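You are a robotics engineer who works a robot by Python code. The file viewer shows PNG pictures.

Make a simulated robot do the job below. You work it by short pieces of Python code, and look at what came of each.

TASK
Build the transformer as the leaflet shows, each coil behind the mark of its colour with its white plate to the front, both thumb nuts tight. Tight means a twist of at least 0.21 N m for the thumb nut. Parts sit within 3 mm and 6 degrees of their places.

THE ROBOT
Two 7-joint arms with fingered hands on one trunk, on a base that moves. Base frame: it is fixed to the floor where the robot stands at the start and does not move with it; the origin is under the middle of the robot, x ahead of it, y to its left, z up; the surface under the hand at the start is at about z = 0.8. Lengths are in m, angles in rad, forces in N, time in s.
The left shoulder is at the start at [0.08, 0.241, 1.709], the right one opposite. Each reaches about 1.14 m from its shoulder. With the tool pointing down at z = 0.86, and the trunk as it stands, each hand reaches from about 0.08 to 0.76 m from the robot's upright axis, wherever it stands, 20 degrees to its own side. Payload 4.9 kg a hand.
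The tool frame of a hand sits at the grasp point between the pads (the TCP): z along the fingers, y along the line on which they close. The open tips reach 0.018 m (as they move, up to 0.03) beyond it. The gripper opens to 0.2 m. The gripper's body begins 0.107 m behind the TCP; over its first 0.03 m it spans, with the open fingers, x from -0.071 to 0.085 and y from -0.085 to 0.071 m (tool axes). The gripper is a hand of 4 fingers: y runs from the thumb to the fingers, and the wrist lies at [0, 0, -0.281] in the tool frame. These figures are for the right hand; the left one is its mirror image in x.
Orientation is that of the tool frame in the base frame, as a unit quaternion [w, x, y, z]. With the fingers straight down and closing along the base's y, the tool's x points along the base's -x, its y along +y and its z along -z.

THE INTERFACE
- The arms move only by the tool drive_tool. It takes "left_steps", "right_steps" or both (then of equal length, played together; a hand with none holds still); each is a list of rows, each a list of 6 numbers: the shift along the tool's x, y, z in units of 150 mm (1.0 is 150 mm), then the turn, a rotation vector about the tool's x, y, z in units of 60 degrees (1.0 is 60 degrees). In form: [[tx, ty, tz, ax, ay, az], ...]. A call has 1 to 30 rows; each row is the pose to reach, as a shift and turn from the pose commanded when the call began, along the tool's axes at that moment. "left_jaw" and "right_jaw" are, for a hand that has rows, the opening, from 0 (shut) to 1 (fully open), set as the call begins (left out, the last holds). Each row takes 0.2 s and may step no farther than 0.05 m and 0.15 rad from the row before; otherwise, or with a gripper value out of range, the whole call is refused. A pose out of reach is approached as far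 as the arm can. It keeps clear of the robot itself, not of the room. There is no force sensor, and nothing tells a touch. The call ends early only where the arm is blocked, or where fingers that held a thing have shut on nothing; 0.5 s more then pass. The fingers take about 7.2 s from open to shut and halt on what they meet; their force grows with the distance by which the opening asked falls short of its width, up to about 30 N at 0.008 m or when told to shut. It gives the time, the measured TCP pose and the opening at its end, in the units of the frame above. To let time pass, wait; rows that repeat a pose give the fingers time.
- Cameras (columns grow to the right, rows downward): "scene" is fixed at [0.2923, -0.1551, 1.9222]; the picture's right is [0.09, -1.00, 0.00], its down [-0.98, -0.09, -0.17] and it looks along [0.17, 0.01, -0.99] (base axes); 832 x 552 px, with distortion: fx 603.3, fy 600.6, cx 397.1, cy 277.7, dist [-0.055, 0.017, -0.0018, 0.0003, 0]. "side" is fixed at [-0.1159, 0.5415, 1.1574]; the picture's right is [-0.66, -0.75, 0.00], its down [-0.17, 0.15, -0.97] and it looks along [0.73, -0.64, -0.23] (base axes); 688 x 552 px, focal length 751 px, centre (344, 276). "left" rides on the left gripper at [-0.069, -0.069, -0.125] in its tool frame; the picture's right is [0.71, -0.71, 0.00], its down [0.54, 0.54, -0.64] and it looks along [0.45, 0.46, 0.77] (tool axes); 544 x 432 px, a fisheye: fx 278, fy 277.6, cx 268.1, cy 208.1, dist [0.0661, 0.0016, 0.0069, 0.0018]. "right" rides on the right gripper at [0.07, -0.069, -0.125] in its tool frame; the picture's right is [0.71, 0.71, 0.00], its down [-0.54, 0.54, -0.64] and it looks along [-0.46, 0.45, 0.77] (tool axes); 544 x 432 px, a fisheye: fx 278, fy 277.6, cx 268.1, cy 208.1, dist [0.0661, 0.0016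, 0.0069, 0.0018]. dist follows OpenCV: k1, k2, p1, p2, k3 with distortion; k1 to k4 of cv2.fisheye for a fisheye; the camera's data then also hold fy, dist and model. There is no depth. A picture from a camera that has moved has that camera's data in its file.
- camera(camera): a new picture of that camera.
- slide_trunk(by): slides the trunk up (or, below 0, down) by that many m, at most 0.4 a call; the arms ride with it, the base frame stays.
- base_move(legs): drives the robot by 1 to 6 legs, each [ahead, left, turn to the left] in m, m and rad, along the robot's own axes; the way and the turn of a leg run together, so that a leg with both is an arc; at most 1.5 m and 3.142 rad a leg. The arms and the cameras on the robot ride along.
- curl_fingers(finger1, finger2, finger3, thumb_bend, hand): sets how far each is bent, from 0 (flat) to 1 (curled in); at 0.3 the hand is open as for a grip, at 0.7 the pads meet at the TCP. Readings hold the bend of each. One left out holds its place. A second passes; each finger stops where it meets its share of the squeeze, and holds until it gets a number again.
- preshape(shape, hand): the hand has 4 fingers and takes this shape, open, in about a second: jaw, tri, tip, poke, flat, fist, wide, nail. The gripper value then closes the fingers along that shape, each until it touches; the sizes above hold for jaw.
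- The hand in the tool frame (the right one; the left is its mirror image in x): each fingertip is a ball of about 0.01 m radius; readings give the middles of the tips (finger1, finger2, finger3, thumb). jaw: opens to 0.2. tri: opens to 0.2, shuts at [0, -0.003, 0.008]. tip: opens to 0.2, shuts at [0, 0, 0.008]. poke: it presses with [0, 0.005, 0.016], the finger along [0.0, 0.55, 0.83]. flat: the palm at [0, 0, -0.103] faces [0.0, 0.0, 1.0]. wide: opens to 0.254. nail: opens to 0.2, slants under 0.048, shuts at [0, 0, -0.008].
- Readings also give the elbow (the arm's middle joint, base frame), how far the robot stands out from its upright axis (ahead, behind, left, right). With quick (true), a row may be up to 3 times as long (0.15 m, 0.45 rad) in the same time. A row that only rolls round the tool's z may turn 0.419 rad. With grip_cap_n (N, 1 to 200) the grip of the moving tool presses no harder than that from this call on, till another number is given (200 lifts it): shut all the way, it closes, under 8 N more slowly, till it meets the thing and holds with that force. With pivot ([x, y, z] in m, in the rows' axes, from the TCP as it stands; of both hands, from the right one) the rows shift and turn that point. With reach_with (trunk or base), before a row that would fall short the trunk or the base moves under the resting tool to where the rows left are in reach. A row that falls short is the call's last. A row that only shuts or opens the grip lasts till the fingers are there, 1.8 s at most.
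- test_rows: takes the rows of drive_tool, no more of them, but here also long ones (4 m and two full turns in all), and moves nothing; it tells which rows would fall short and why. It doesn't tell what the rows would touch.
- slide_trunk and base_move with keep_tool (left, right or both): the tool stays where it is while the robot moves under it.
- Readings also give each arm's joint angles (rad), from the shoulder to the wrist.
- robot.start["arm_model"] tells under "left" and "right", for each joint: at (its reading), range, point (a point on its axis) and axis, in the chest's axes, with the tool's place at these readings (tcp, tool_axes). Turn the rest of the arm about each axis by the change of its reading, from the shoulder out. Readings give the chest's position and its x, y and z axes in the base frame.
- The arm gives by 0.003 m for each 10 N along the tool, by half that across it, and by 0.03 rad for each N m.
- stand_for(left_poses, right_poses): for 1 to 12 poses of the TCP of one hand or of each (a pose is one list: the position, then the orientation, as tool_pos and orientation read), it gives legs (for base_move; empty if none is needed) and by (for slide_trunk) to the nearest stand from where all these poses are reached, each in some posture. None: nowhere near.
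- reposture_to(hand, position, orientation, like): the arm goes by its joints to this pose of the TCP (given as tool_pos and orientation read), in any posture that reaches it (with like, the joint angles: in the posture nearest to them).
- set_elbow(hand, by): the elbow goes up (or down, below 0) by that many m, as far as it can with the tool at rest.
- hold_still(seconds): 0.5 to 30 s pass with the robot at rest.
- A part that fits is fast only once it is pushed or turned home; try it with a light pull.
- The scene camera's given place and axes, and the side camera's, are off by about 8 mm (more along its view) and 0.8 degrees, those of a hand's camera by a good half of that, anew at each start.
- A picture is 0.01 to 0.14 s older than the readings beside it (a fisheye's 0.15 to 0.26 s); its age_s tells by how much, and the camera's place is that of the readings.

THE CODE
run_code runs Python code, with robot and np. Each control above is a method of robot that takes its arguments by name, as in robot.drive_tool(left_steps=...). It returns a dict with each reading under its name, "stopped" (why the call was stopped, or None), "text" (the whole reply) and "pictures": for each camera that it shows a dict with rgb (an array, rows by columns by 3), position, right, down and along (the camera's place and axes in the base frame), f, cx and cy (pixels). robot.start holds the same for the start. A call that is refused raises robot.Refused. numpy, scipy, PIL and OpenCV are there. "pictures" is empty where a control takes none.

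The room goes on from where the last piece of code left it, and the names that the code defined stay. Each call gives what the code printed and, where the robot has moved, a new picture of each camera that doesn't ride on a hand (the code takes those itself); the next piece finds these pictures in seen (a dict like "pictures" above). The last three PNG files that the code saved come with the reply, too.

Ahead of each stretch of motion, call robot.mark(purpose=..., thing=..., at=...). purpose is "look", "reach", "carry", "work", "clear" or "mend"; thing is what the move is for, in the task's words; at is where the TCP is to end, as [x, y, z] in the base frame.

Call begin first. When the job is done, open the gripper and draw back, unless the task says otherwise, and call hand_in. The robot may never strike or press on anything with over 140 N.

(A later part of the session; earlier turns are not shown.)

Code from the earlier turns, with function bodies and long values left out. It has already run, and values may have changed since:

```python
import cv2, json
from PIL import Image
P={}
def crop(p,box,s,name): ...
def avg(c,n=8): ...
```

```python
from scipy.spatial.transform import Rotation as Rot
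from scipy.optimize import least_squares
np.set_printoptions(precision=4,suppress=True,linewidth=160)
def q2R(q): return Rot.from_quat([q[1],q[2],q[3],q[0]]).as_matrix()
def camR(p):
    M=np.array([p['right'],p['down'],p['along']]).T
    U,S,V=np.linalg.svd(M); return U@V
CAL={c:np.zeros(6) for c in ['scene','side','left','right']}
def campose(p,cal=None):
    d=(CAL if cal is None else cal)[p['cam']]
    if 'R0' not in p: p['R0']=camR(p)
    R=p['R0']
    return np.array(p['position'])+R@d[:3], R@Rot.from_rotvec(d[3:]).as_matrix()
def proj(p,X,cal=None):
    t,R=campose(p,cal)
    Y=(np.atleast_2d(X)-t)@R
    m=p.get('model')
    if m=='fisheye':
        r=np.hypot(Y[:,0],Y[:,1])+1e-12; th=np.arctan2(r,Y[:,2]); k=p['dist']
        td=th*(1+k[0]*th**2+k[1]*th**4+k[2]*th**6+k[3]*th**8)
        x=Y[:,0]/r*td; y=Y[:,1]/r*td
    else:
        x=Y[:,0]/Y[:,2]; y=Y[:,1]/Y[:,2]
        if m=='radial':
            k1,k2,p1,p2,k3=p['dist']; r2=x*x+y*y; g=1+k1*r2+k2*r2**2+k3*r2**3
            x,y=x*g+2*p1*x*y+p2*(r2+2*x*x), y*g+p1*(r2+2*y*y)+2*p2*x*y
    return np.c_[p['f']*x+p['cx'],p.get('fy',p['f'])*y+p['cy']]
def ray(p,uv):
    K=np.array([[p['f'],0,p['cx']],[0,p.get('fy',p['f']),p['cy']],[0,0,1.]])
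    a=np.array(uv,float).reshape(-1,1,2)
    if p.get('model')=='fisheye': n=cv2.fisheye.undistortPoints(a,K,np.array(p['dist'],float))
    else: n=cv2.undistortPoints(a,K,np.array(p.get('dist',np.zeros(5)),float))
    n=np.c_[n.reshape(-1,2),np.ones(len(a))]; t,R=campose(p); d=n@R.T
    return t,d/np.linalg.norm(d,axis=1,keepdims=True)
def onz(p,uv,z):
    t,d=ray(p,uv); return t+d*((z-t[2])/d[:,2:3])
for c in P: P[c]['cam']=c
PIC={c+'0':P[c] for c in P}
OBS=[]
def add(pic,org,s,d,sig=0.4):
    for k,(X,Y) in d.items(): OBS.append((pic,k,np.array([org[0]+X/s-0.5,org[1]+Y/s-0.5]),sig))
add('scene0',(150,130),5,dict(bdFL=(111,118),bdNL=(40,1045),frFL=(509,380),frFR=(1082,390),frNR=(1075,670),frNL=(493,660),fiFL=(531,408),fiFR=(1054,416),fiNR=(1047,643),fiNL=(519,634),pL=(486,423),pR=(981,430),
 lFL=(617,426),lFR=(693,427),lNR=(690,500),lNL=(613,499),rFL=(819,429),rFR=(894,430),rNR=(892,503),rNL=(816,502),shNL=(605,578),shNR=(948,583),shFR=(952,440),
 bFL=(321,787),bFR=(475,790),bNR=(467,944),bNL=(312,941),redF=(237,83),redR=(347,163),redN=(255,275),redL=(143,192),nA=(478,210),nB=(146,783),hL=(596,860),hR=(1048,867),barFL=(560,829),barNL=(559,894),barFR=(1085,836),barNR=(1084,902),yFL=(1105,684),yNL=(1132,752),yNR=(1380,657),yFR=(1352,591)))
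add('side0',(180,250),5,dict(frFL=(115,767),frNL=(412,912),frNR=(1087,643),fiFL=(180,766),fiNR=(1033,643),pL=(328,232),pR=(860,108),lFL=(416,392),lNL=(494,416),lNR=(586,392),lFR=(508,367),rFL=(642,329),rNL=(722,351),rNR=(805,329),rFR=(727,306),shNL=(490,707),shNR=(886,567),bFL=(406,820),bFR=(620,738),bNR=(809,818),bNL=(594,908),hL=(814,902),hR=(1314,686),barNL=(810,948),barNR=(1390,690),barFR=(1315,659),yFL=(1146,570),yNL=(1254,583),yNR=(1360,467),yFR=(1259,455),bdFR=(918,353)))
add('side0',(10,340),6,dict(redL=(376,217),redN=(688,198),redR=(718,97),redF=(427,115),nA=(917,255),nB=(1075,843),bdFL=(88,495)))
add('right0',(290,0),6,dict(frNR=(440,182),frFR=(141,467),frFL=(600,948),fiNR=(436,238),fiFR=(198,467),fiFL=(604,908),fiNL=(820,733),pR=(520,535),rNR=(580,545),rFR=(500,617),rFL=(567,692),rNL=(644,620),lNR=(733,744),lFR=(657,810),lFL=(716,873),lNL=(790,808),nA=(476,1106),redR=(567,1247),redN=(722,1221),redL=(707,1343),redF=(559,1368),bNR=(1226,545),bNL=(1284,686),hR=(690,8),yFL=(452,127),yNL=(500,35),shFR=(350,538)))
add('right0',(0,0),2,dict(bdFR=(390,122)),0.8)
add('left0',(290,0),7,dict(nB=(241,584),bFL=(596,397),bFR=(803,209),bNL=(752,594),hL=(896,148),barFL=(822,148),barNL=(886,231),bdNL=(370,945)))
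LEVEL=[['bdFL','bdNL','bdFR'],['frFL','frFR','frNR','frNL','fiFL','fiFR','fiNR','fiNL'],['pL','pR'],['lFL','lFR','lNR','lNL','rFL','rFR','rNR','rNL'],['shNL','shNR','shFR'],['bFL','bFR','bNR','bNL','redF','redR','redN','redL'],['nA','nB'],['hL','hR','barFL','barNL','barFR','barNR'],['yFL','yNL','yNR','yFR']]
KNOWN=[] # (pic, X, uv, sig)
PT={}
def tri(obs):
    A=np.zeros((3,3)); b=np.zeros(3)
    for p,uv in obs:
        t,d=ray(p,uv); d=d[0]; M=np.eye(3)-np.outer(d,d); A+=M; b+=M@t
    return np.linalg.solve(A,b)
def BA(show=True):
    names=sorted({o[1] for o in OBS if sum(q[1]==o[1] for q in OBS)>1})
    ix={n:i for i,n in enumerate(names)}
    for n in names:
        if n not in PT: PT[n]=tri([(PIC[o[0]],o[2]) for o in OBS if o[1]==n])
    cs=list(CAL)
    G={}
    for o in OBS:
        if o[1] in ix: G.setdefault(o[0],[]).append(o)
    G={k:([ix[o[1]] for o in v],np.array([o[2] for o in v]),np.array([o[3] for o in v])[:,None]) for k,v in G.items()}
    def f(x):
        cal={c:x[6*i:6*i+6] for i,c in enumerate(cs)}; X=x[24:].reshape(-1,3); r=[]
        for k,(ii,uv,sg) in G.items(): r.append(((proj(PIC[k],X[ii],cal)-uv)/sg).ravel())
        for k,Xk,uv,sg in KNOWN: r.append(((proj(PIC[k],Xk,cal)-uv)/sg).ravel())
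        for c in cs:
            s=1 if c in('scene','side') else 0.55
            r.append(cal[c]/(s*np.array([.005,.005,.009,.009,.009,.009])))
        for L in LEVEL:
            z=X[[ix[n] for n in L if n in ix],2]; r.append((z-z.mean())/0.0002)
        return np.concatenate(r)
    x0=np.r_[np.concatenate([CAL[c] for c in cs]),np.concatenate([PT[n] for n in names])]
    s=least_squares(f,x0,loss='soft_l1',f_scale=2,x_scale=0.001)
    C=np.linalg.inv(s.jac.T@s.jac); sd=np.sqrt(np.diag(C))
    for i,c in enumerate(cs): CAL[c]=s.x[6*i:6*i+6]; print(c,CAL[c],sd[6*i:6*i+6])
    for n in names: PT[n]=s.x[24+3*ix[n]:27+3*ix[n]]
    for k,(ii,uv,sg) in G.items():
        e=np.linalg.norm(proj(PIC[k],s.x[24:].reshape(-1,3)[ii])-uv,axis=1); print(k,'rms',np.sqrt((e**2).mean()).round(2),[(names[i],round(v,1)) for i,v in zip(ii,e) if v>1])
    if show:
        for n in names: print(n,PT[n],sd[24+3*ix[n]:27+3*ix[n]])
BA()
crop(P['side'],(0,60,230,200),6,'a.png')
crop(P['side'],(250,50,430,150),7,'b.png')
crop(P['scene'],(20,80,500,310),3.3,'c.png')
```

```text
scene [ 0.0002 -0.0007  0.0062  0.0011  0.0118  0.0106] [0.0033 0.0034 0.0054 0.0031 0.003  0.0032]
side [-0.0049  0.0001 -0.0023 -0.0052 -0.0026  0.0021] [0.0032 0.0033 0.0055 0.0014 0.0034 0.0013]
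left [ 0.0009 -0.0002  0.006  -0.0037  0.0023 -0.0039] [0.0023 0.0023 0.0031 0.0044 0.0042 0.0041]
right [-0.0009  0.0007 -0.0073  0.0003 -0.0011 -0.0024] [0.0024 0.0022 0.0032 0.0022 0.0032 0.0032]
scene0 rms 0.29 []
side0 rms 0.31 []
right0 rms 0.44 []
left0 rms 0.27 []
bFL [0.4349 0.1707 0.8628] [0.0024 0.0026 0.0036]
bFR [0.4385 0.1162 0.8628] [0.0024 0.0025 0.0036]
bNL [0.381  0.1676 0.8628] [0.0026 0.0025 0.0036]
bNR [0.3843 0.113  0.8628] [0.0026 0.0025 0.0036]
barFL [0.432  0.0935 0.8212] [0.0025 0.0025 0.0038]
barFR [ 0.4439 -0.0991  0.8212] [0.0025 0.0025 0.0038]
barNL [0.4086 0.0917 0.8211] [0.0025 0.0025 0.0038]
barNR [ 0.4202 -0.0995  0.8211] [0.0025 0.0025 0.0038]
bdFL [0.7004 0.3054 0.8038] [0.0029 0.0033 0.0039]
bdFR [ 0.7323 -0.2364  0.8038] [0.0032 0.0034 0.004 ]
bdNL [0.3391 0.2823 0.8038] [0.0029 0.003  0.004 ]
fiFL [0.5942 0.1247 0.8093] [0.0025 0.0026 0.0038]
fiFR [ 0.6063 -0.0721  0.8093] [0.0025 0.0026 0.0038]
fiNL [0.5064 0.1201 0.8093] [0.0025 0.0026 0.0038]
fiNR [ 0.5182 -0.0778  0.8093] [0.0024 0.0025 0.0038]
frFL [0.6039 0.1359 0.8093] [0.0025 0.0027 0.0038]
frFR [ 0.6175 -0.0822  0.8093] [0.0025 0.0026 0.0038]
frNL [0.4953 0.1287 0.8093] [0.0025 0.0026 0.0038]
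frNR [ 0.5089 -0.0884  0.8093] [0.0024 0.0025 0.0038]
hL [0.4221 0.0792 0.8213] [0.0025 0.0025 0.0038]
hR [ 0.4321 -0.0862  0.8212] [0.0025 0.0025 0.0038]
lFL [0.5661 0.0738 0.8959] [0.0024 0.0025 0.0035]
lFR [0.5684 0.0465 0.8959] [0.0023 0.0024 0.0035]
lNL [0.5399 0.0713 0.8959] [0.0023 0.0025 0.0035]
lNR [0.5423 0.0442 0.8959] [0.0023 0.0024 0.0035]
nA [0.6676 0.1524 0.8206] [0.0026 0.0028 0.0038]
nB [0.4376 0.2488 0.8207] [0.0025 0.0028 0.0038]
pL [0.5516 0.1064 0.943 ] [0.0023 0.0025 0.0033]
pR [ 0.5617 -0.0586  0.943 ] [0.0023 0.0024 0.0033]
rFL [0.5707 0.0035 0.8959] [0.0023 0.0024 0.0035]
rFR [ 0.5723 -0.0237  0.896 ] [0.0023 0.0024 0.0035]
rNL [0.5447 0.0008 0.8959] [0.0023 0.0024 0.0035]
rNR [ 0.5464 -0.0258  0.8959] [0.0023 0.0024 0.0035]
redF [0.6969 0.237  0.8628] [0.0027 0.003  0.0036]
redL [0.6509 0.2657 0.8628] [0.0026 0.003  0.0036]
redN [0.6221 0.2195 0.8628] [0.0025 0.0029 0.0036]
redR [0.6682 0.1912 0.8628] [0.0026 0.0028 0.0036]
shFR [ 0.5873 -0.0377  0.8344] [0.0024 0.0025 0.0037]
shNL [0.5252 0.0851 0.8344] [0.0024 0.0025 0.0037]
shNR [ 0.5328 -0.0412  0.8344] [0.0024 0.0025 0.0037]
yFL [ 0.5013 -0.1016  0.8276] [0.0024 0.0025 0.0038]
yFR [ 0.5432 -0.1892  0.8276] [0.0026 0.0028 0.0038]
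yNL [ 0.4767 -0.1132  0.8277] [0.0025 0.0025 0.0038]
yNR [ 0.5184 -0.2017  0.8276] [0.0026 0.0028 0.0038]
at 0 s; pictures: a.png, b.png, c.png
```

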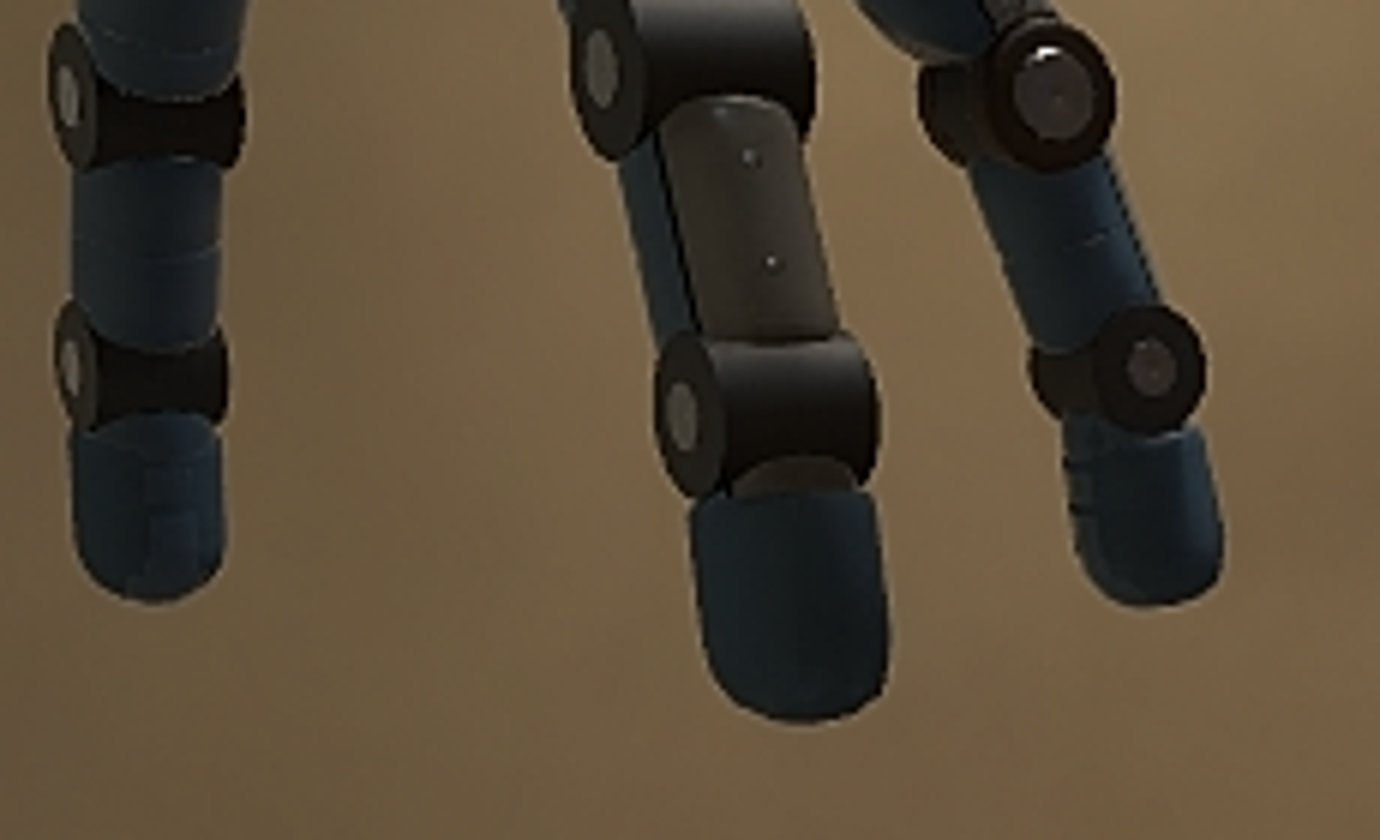

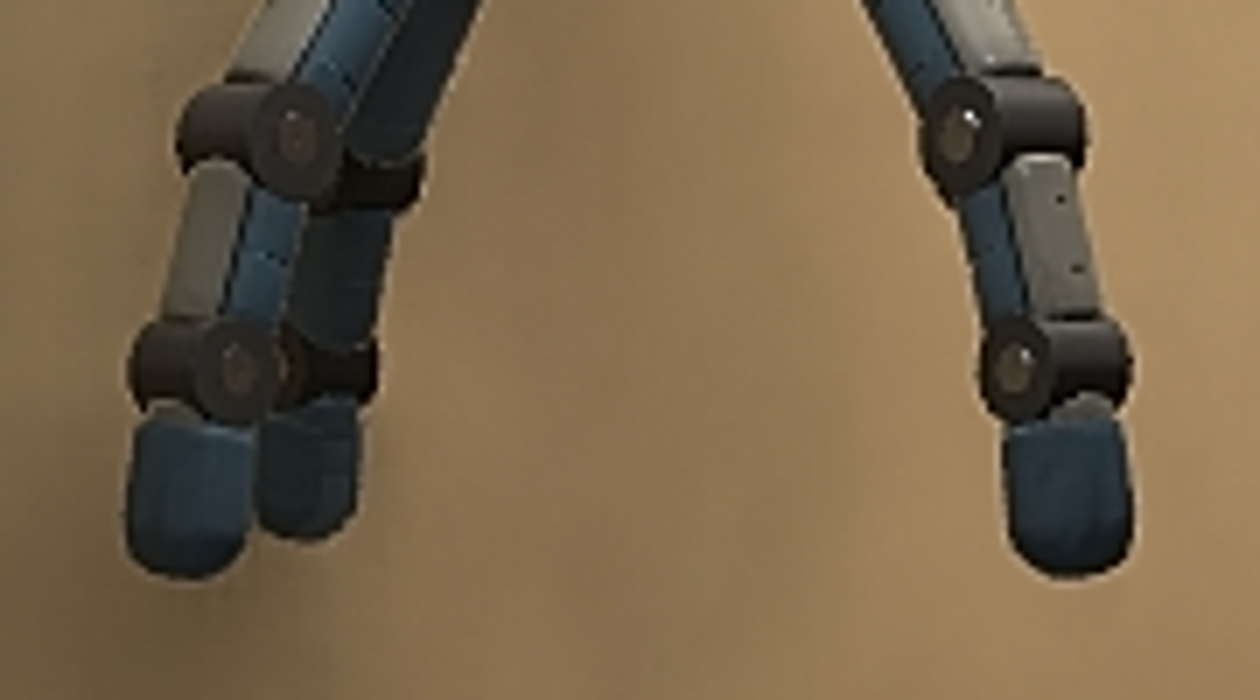

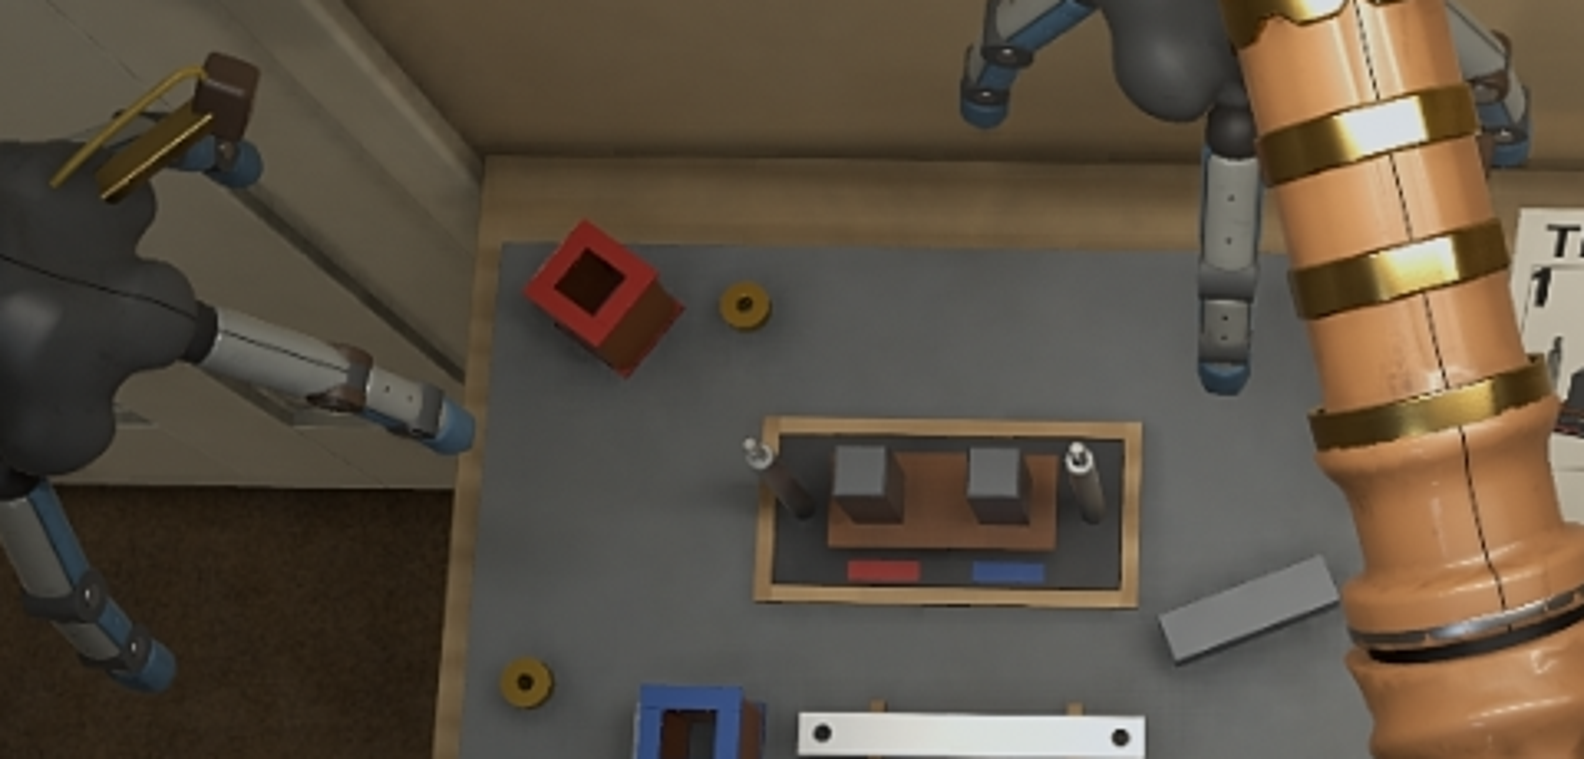

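```python
from PIL import ImageDraw
def rd(): return robot.camera(camera='side')
def pose(h,r=None):
    r=r or rd(); return np.array(r[h+'_tool_pos']),q2R(r[h+'_orientation'])
def tips(h,r=None):
    r=r or rd(); t,R=pose(h,r); return t+np.array(r[h+'_fingertips'])@R.T
def over(p,box,s,name,pts=(),balls=(),lines=(),gain=1):
    a=np.clip(p['rgb'].astype(float)*gain,0,255).astype(np.uint8)
    box=tuple(int(b) for b in box)
    im=Image.fromarray(a).crop(box); im=im.resize((int(im.width*s),int(im.height*s)),Image.BICUBIC); d=ImageDraw.Draw(im)
    T=lambda X:(proj(p,X)+0.5-np.array(box[:2]))*s
    for X in pts:
        u,v=T(X)[0]; d.line([u-5,v,u+5,v],fill=(0,255,0)); d.line([u,v-5,u,v+5],fill=(0,255,0))
    for X in balls:
        t,_=campose(p); n=(X-t)/np.linalg.norm(X-t); e1=np.cross(n,[0.3,0.1,1]); e1/=np.linalg.norm(e1); e2=np.cross(n,e1)
        a=np.linspace(0,2*np.pi,40)[:,None]; d.line([tuple(q) for q in T(X+0.01*(np.cos(a)*e1+np.sin(a)*e2))],fill=(255,255,0))
    for L in lines: d.line([tuple(q) for q in T(np.array(L))],fill=(0,255,255))
    if name: im.save(name)
    return im
r0=rd()
for i in range(3):
    r=rd(); print(r['left_tool_pos'],r['left_orientation'],r['left_fingertips'],r['left_joint angles'])
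TT=np.r_[tips('left',r0),tips('right',r0)]
over(P['side'],(0,90,430,200),4,'a.png',balls=TT,gain=1.8)
over(P['scene'],(20,80,500,310),3.3,'b.png',balls=TT,gain=1.3)
over(P['left'],(0,0,544,432),2.7,'c.png',balls=TT[:4])
print((proj(P['side'],TT)+.5))
print((proj(P['scene'],TT)+.5))
```

```text
Traceback (most recent call last):
  File "code5", line 23, in <module>
    r=rd(); print(r['left_tool_pos'],r['left_orientation'],r['left_fingertips'],r['left_joint angles'])
                  ~^^^^^^^^^^^^^^^^^
KeyError: 'left_tool_pos'
at 0 s; pictures: none, as the robot has not moved
```

```python
print(r0.keys())
LAST=robot.start
def rd(): return LAST
r0=rd()
TT=np.r_[tips('left',r0),tips('right',r0)]
over(P['side'],(0,90,430,200),4,'a.png',balls=TT,gain=1.8)
over(P['scene'],(20,80,500,310),3.3,'b.png',balls=TT,gain=1.3)
over(P['left'],(0,0,544,432),2.7,'c.png',balls=TT[:4])
print((proj(P['side'],TT)+.5))
print((proj(P['scene'],TT)+.5))
print([m for m in dir(robot) if not m.startswith('_')])
```

```text
dict_keys(['stopped', 'text', 'taken', 'pictures'])
[[ 29.5401 144.6208]
 [-70.9022 159.9736]
 [135.7677 160.6388]
 [191.6615 145.5577]
 [401.2722 120.4715]
 [278.9567 121.296 ]
 [294.0442 116.8404]
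 [400.9008 116.7037]]
[[ 92.6374 129.3356]
 [  4.211  197.1334]
 [ 66.4621 279.5738]
 [156.2105 207.9281]
 [391.4485 188.7993]
 [320.3055 110.1572]
 [403.0869  44.6081]
 [476.0744 120.5334]]
['Refused', 'start']
at 0 s; pictures: a.png, b.png, c.png
```

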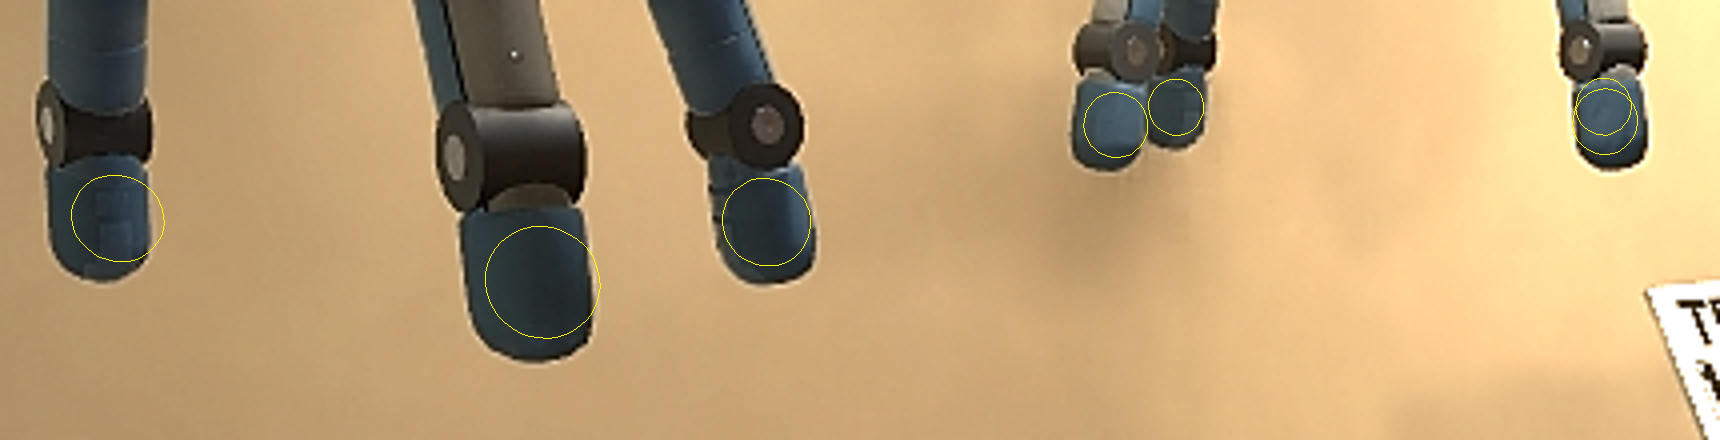

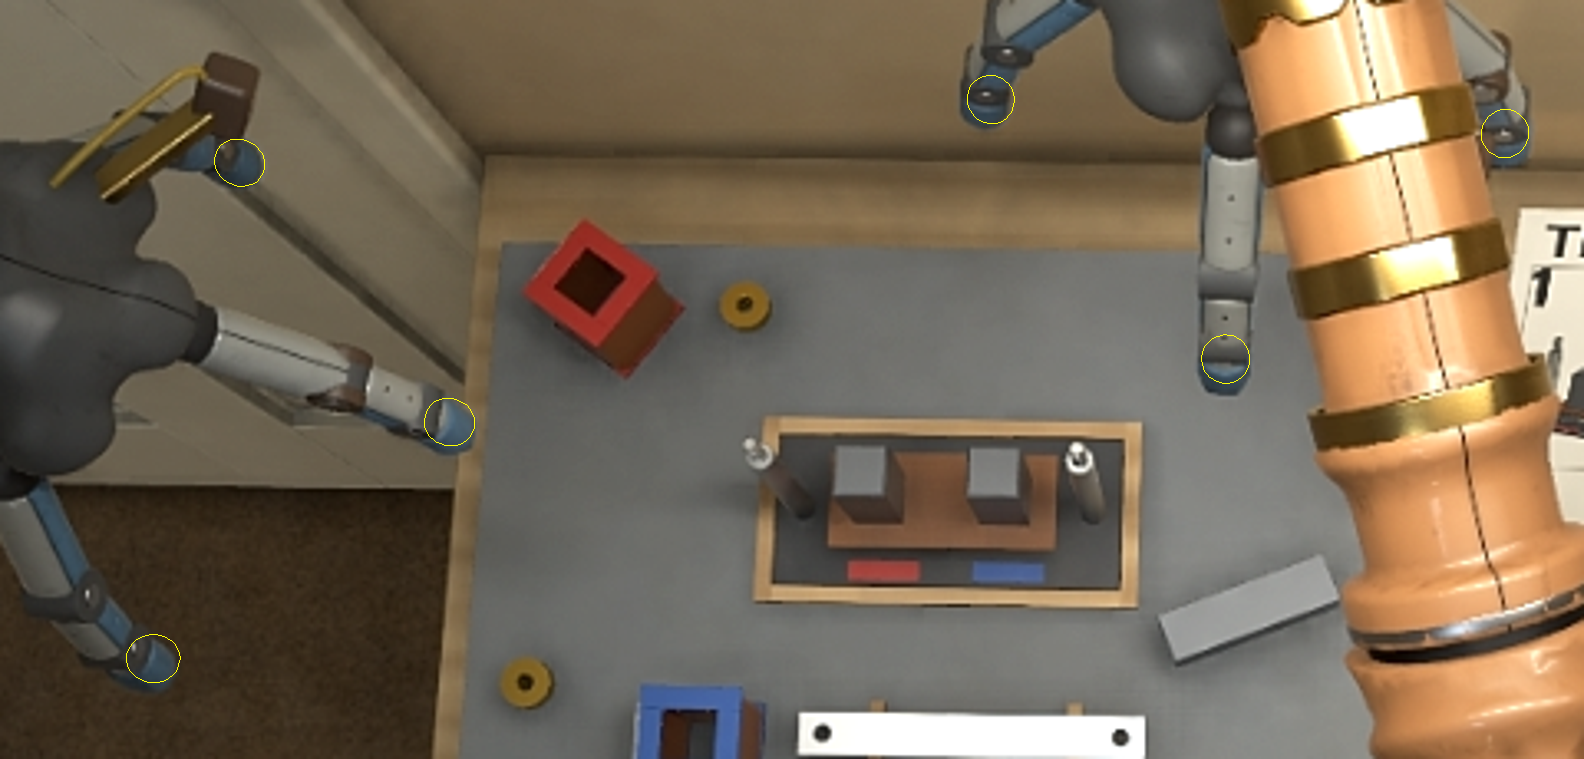

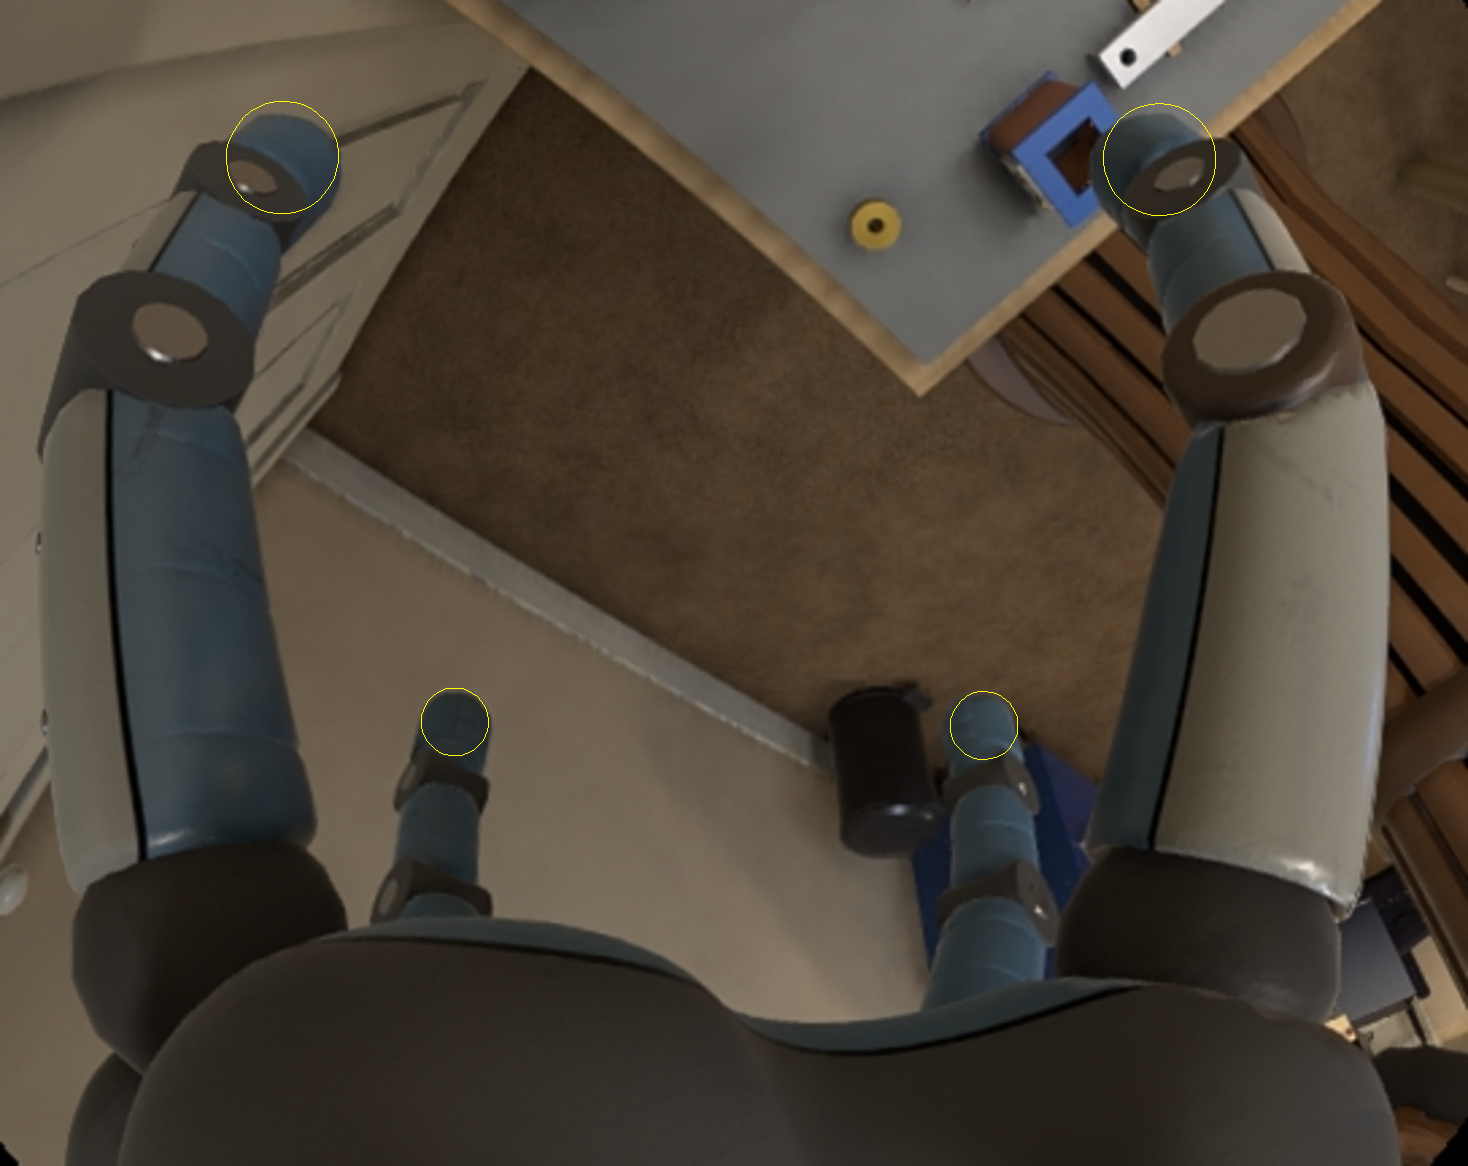

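```python
def mosaic(items,name,cols):
    w=max(i.width for i in items); h=max(i.height for i in items)
    im=Image.new('RGB',(w*cols,h*((len(items)+cols-1)//cols)))
    for k,i in enumerate(items): im.paste(i,(w*(k%cols),h*(k//cols)))
    im.save(name)
B=[(30,45,130,145),(410,45,510,145),(110,250,210,350),(320,250,420,350)]
mosaic([over(P['left'],b,7,None,gain=1.8) for b in B],'a.png',2)
mosaic([over(P['right'],b,7,None,gain=1.8) for b in B],'b.png',2)
```

```text
at 0 s; pictures: a.png, b.png
```

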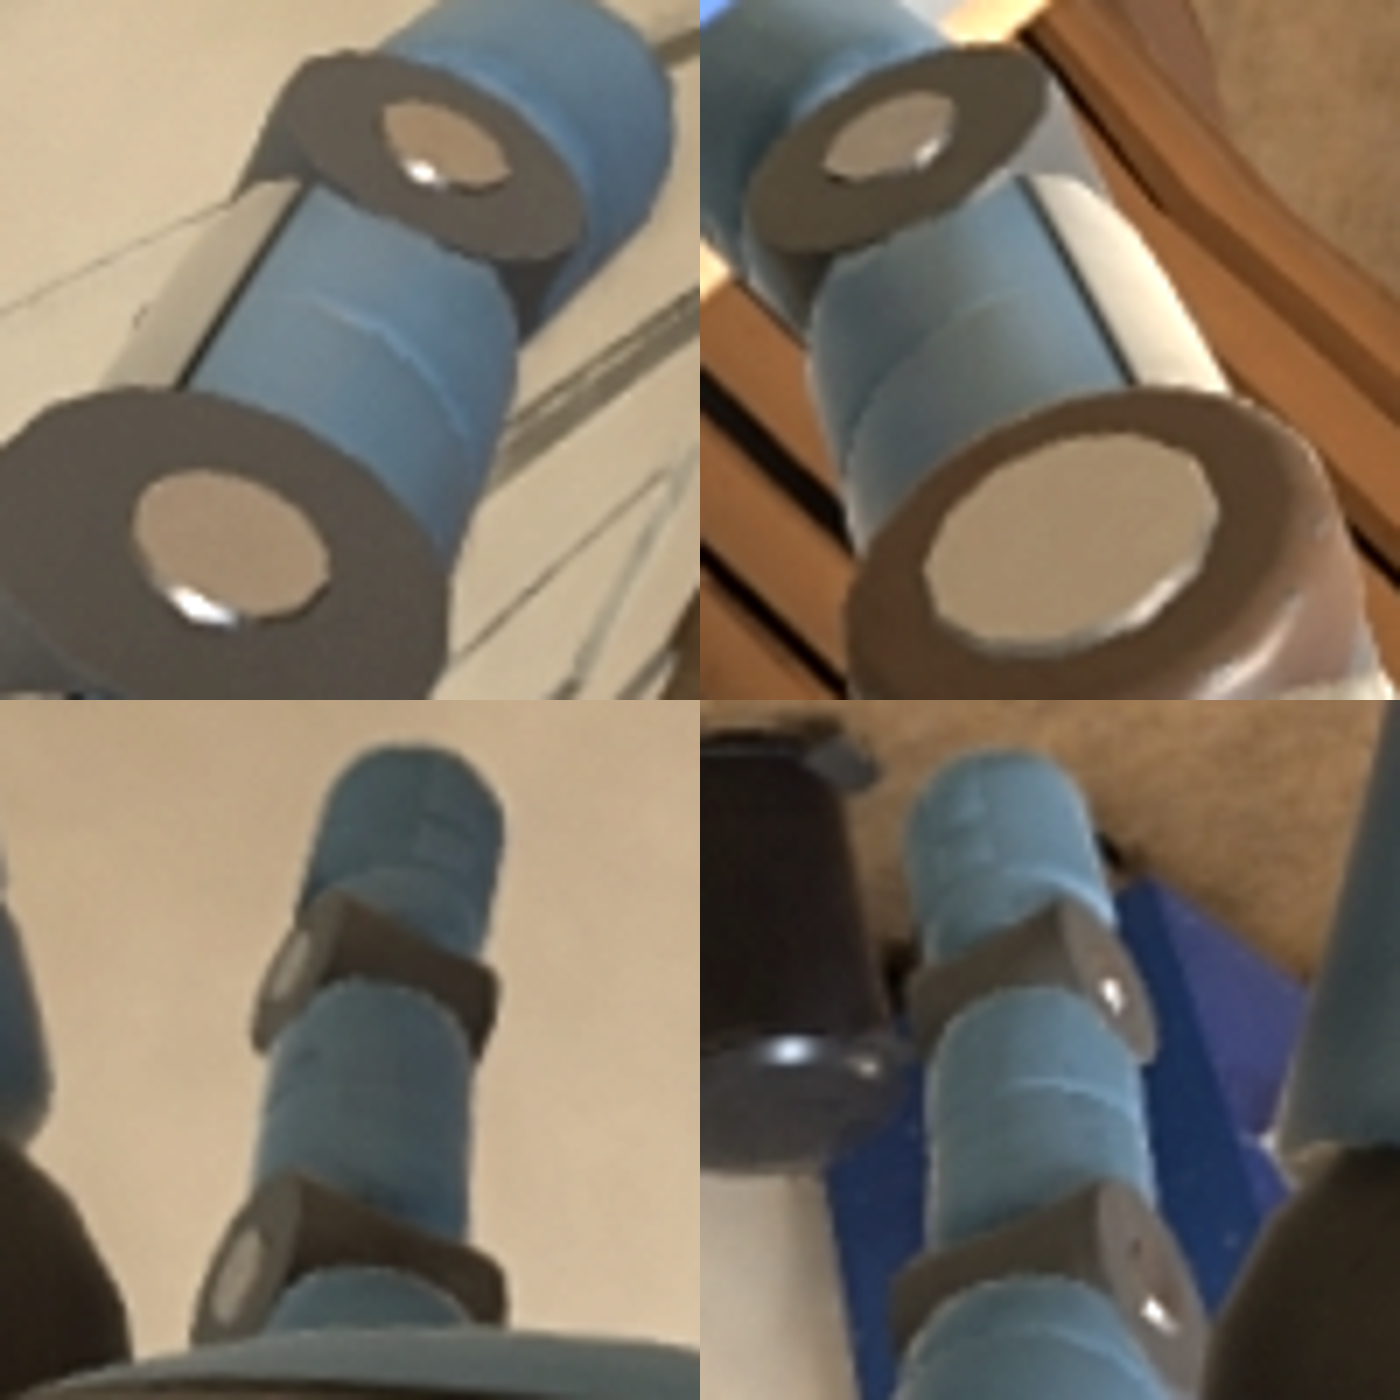

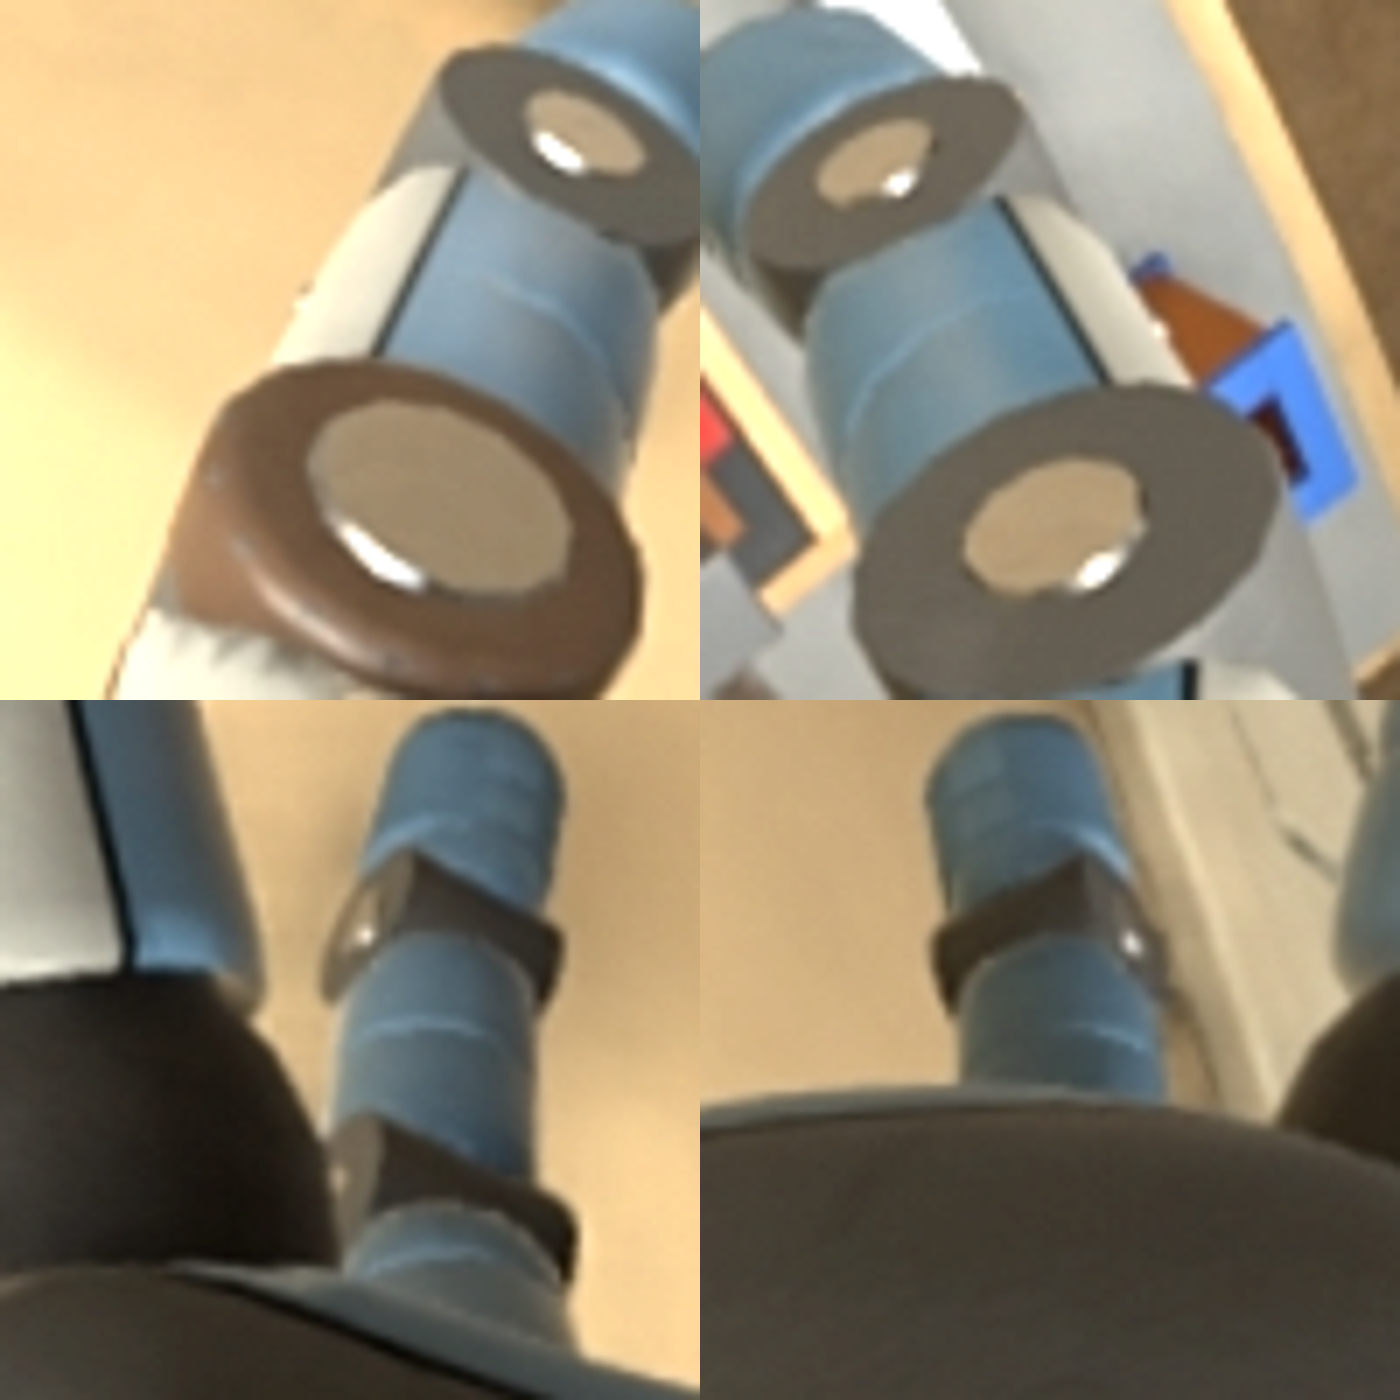

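```python
print(robot.start['left_tool_pos'],robot.start['left_orientation'])
# state: tool pose per (state,hand); hand pictures carry 'st'
ST={('0',h):pose(h,robot.start) for h in('left','right')}
for c in P: P[c]['st']='0'
HOBS=[] # pic, (state,hand), joint, radial dir, lateral dir, uv, sig
ex,ey=np.array([1.,0,0]),np.array([0,1.,0])
def addh(pic,key,org,s,L,sig):
    for j,a,b,(X,Y) in L: HOBS.append((pic,key,j,a,b,np.array([org[0]+X/s-.5,org[1]+Y/s-.5]),sig))
kl,kr=('0','left'),('0','right')
addh('side0',kl,(0,60),6,[(1,-ex,ey,(68,95)),(0,-ex,ey,(72,365)),(1,ex,ey,(601,70)),(0,ex,ey,(682,416)),(2,-ey,ex,(1052,95)),(0,-ey,ex,(1152,367))],.5)
addh('side0',kr,(250,50),7,[(1,ey,ex,(297,137)),(0,ey,ex,(237,370)),(1,ex,ey,(958,133)),(0,ex,ey,(1015,368))],.5)
addh('left0',kl,(30,45),7,[(0,-ex,-ey,(447,143)),(1,-ex,-ey,(231,544))],.7)
addh('left0',kl,(310,45),7,[(0,-ey,-ex,(888,135)),(2,-ey,-ex,(1070,540))],.7)
addh('left0',kl,(110,150),7,[(0,ey,-ex,(292,968)),(1,ey,-ex,(237,1277))],.7)
addh('left0',kl,(220,150),7,[(0,ex,-ey,(1110,981)),(1,ex,-ey,(1157,1291))],.7)
addh('right0',kr,(30,45),7,[(0,-ey,ex,(586,132)),(2,-ey,ex,(443,496))],.7)
addh('right0',kr,(310,45),7,[(0,ex,-ey,(876,161)),(1,ex,-ey,(1053,525))],.7)
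addh('right0',kr,(110,150),7,[(0,-ex,-ey,(365,922))],.8)
addh('right0',kr,(220,150),7,[(0,ey,ex,(1131,928))],.8)
HM=np.array([[.108,.012,-.012],[.1,.013,-.05],[.1,.013,-.05]])
DN={}
def corr(key,d):
    t,R=ST[key]; Q=Rot.from_rotvec(d[3:]).as_matrix(); return t,Q,d[:3]
def BA(show=True):
    global HM
    cnt={}
    for o in OBS: cnt[o[1]]=cnt.get(o[1],0)+1
    names=sorted(n for n in cnt if cnt[n]>1); ix={n:i for i,n in enumerate(names)}
    for n in names:
        if n not in PT: PT[n]=tri([(PIC[o[0]],o[2]) for o in OBS if o[1]==n])
    cs=list(CAL); G={}
    for o in OBS:
        if o[1] in ix: G.setdefault(o[0],[]).append(o)
    G={k:([ix[o[1]] for o in v],np.array([o[2] for o in v]),np.array([o[3] for o in v])[:,None]) for k,v in G.items()}
    keys=sorted({(PIC[k]['st'],PIC[k]['cam']) for k in G if PIC[k]['cam'] in('left','right')}|{o[1] for o in HOBS})
    n0=33+6*len(keys)
    def f(x,rep=False):
        cal={c:x[6*i:6*i+6] for i,c in enumerate(cs)}; hm=x[24:33].reshape(3,3); dn={k:x[33+6*i:39+6*i] for i,k in enumerate(keys)}; X=x[n0:].reshape(-1,3); r=[]
        CO={k:corr(k,dn[k]) for k in keys}
        def pj(k,Y):
            p=PIC[k]
            if p['cam'] in('left','right'):
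                t,Q,d=CO[(p['st'],p['cam'])]; Y=(Y-t-d)@Q+t
            return proj(p,Y,cal)
        for k,(ii,uv,sg) in G.items():
            e=pj(k,X[ii])-uv; r.append((e/sg).ravel())
            if rep: e=np.linalg.norm(e,axis=1); print(k,'rms',np.sqrt((e**2).mean()).round(2),[(names[i],float(round(v,1))) for i,v in zip(ii,e) if v>1.2])
        E=[]
        for k,key,j,a,b,uv,sg in HOBS:
            t,Q,d=CO[key]; Y=t+d+Q@ST[key][1]@(a*hm[j,0]+b*hm[j,1]+[0,0,hm[j,2]])
            e=pj(k,Y)[0]-uv; r.append(e/sg); E.append(np.linalg.norm(e))
        if rep: print('hand marks',np.round(E,1))
        for c in cs: r.append(cal[c]/((1 if c in('scene','side') else 0.55)*np.array([.005,.005,.009,.009,.009,.009])))
        for k in keys: r.append(dn[k]/np.array([.0003]*3+[.0015]*3))
        r.append((hm[2]-hm[1])/np.array([.0002,.001,.0002]))
        for L in LEVEL:
            z=X[[ix[n] for n in L if n in ix],2]; r.append((z-z.mean())/0.0002)
        return np.concatenate(r)
    x0=np.r_[np.concatenate([CAL[c] for c in cs]),HM.ravel(),np.concatenate([DN.get(k,np.zeros(6)) for k in keys]),np.concatenate([PT[n] for n in names])]
    s=least_squares(f,x0,loss='soft_l1',f_scale=2,x_scale=0.001,max_nfev=15)
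    sd=np.sqrt(np.diag(np.linalg.inv(s.jac.T@s.jac)))
    for i,c in enumerate(cs): CAL[c]=s.x[6*i:6*i+6]; print(c,CAL[c],sd[6*i:6*i+6])
    HM=s.x[24:33].reshape(3,3); print(HM.ravel(),sd[24:33])
    for i,k in enumerate(keys): DN[k]=s.x[33+6*i:39+6*i]; print(k,DN[k])
    for n in names: PT[n]=s.x[n0+3*ix[n]:n0+3+3*ix[n]]
    f(s.x,True)
    for n in (names if show is True else show): print(n,PT[n],sd[n0+3*ix[n]:n0+3+3*ix[n]])
BA(['pL','pR','nA','nB','hL','hR','bdFL','shNL'])
def cen(*ns): return np.mean([PT[n] for n in ns],0)
def summ():
    print('legL',cen('lFL','lFR','lNL','lNR'),'legR',cen('rFL','rFR','rNL','rNR'),'mid posts',cen('pL','pR'))
    d=PT['pL']-PT['pR']; print('posts',np.linalg.norm(d),np.degrees(np.arctan2(-d[0],d[1])))
    d=cen('frFL','frNL')-cen('frFR','frNR'); print('frame',np.linalg.norm(d),np.degrees(np.arctan2(-d[0],d[1])))
    print('red',cen('redF','redL','redN','redR'),'blue',cen('bFL','bFR','bNL','bNR'),'yoke',cen('yFL','yFR','yNL','yNR'))
summ()
```

```text
[0.5063, 0.2985, 1.1193] [0.001, 0.0, 1.0, 0.0]
scene [ 0.0015 -0.0037  0.012   0.0018  0.0124  0.0085] [0.0028 0.0031 0.0031 0.0028 0.0026 0.0016]
side [-0.0029 -0.0027  0.0074 -0.0045 -0.0048  0.0014] [0.0014 0.0026 0.0017 0.001  0.0015 0.001 ]
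left [ 0.0021 -0.0029  0.0038 -0.0004  0.0033 -0.0032] [0.0003 0.0016 0.002  0.0021 0.0019 0.0013]
right [-0.0036  0.0025 -0.0056  0.0027  0.0019 -0.0035] [0.0003 0.0016 0.002  0.0016 0.002  0.0016]
[ 0.1068  0.0102 -0.0155  0.093   0.011  -0.0548  0.0929  0.0114 -0.0547] [0.0004 0.0002 0.0025 0.0003 0.0002 0.0025 0.0003 0.0004 0.0025]
('0', 'left') [-0.0001  0.      0.0002 -0.0001  0.0002 -0.0001]
('0', 'right') [ 0.     -0.     -0.0001 -0.0002 -0.0005 -0.    ]
scene0 rms 0.3 []
side0 rms 0.32 []
right0 rms 0.47 []
left0 rms 0.32 []
hand marks [0.2 0.4 0.3 0.3 0.6 0.5 0.  0.3 0.3 0.6 0.9 0.1 1.2 0.2 0.2 0.3 0.8 0.7 0.5 0.1 0.6 0.5 0.7 0.7]
pL [0.5538 0.1031 0.9457] [0.0008 0.0006 0.0026]
pR [ 0.5644 -0.0606  0.9457] [0.0006 0.0006 0.0026]
nA [0.6688 0.1489 0.824 ] [0.0009 0.0006 0.0027]
nB [0.4406 0.244  0.824 ] [0.0008 0.0006 0.0027]
hL [0.4253 0.0757 0.8249] [0.0008 0.0006 0.0027]
hR [ 0.4357 -0.0883  0.8248] [0.0007 0.0007 0.0027]
bdFL [0.701  0.3007 0.8075] [0.0012 0.0008 0.0027]
shNL [0.5277 0.0818 0.8379] [0.0009 0.0007 0.0027]
legL [0.5565 0.0559 0.8989] legR [ 0.561  -0.0137  0.8989] mid posts [0.5591 0.0213 0.9457]
posts 0.16399256629915646 3.69432800144578
frame 0.21621368848622435 3.7137639477370596
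red [0.6607 0.2242 0.866 ] blue [0.4129 0.1379 0.866 ] yoke [ 0.513  -0.1528  0.8313]
at 0 s; pictures: none, as the robot has not moved
```

```python
S=P['scene']; D=P['side']
print('door bottom',onz(S,[(25,227.5),(150,227.5)],0))
print('left cam door bottom',onz(P['left'],[(390/2,52/2),(245/2,295/2)],0))
print('table back',onz(S,[(167,127),(380,129),(600,133)],0.7975))
print('table front',onz(S,[(148,350),(440,356),(700,363)],0.7975))
for a,b in [((481,143.5),(411.5,162)),((755,150.5),(561,148)),((681.5,278),(626,301))]:
    print('leaflet',tri([(S,a),(D,b)]))
def sc(X,Y): return (150+X/5-.5,130+Y/5-.5)
def sd_(X,Y): return (180+X/5-.5,250+Y/5-.5)
def sd2(X,Y): return (10+X/6-.5,340+Y/6-.5)
h=onz(D,[sd_(503,819),sd_(615,775),sd_(715,818),sd_(601,865)],PT['bFL'][2]); print('hole',np.linalg.norm(h-np.roll(h,1,0),axis=1),h.mean(0))
h=np.array([PT[n] for n in('bFL','bFR','bNR','bNL')]); print('blue',np.linalg.norm(h-np.roll(h,1,0),axis=1),np.degrees(np.arctan2(*(h-np.roll(h,1,0))[:,1::-1].T))%90)
h=np.array([PT[n] for n in('redF','redR','redN','redL')]); print('red',np.linalg.norm(h-np.roll(h,1,0),axis=1),np.degrees(np.arctan2(*(h-np.roll(h,1,0))[:,1::-1].T))%90)
h=np.array([PT[n] for n in('yFL','yFR','yNR','yNL')]); print('yoke',np.linalg.norm(h-np.roll(h,1,0),axis=1),np.degrees(np.arctan2(*(h-np.roll(h,1,0))[:,1::-1].T))%90)
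h=onz(D,[sd_(422,643),sd_(498,672),sd_(590,640)],PT['shNL'][2]); print('leg',np.linalg.norm(h-np.roll(h,1,0),axis=1))
def mmpx(p,X):
    t,R=campose(p); return ((X-t)@R)[2]/p['f']*1000
print('stud',34/5*mmpx(D,PT['pL']),'post',62/5*mmpx(D,PT['pL']),'stud len',96/5*mmpx(D,PT['pL'])/.97,'barhole',47/5*mmpx(D,PT['hL']),'nut',192/6*mmpx(D,PT['nB'])*.98,'nut hole',60/6*mmpx(D,PT['nB'])*.98,'knob h',60/6*mmpx(D,PT['nB'])/.92)
over(S,(0,0,420,280),3.5,'a.png',gain=1.6)
over(D,(0,330,200,480),6,'b.png',gain=2)
```

```text
door bottom [[0.7019 1.0884 0.    ]
 [0.7344 0.6697 0.    ]]
left cam door bottom [[0.7448 0.4869 0.    ]
 [0.6807 1.2174 0.    ]]
table back [[ 0.7583  0.3226  0.7975]
 [ 0.7863 -0.0967  0.7975]
 [ 0.8149 -0.531   0.7975]]
table front [[ 0.3201  0.2949  0.7975]
 [ 0.3524 -0.2429  0.7975]
 [ 0.3747 -0.7284  0.7975]]
leaflet [ 0.66   -0.2632  1.0609]
leaflet [ 0.6851 -0.684   1.0598]
leaflet [ 0.5349 -0.6934  0.7963]
hole [0.0283 0.0286 0.0284 0.029 ] [0.413  0.1376 0.866 ]
blue [0.0536 0.0542 0.0539 0.0543] [3.3845 3.8944 3.5249 3.5552]
red [0.0537 0.0536 0.0537 0.054 ] [58.135  58.1435 58.6175 58.1677]
yoke [0.027  0.0964 0.0276 0.0971] [25.5528 25.6499 26.938  25.288 ]
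leg [0.0389 0.0263 0.0278]
stud 7.364762144640567 post 13.429860381403387 stud len 21.437755181488612 barhole 9.579008077747961 nut 27.94085192165719 nut hole 8.73151622551787 knob h 9.684467863262944
at 0 s; pictures: a.png, b.png
```

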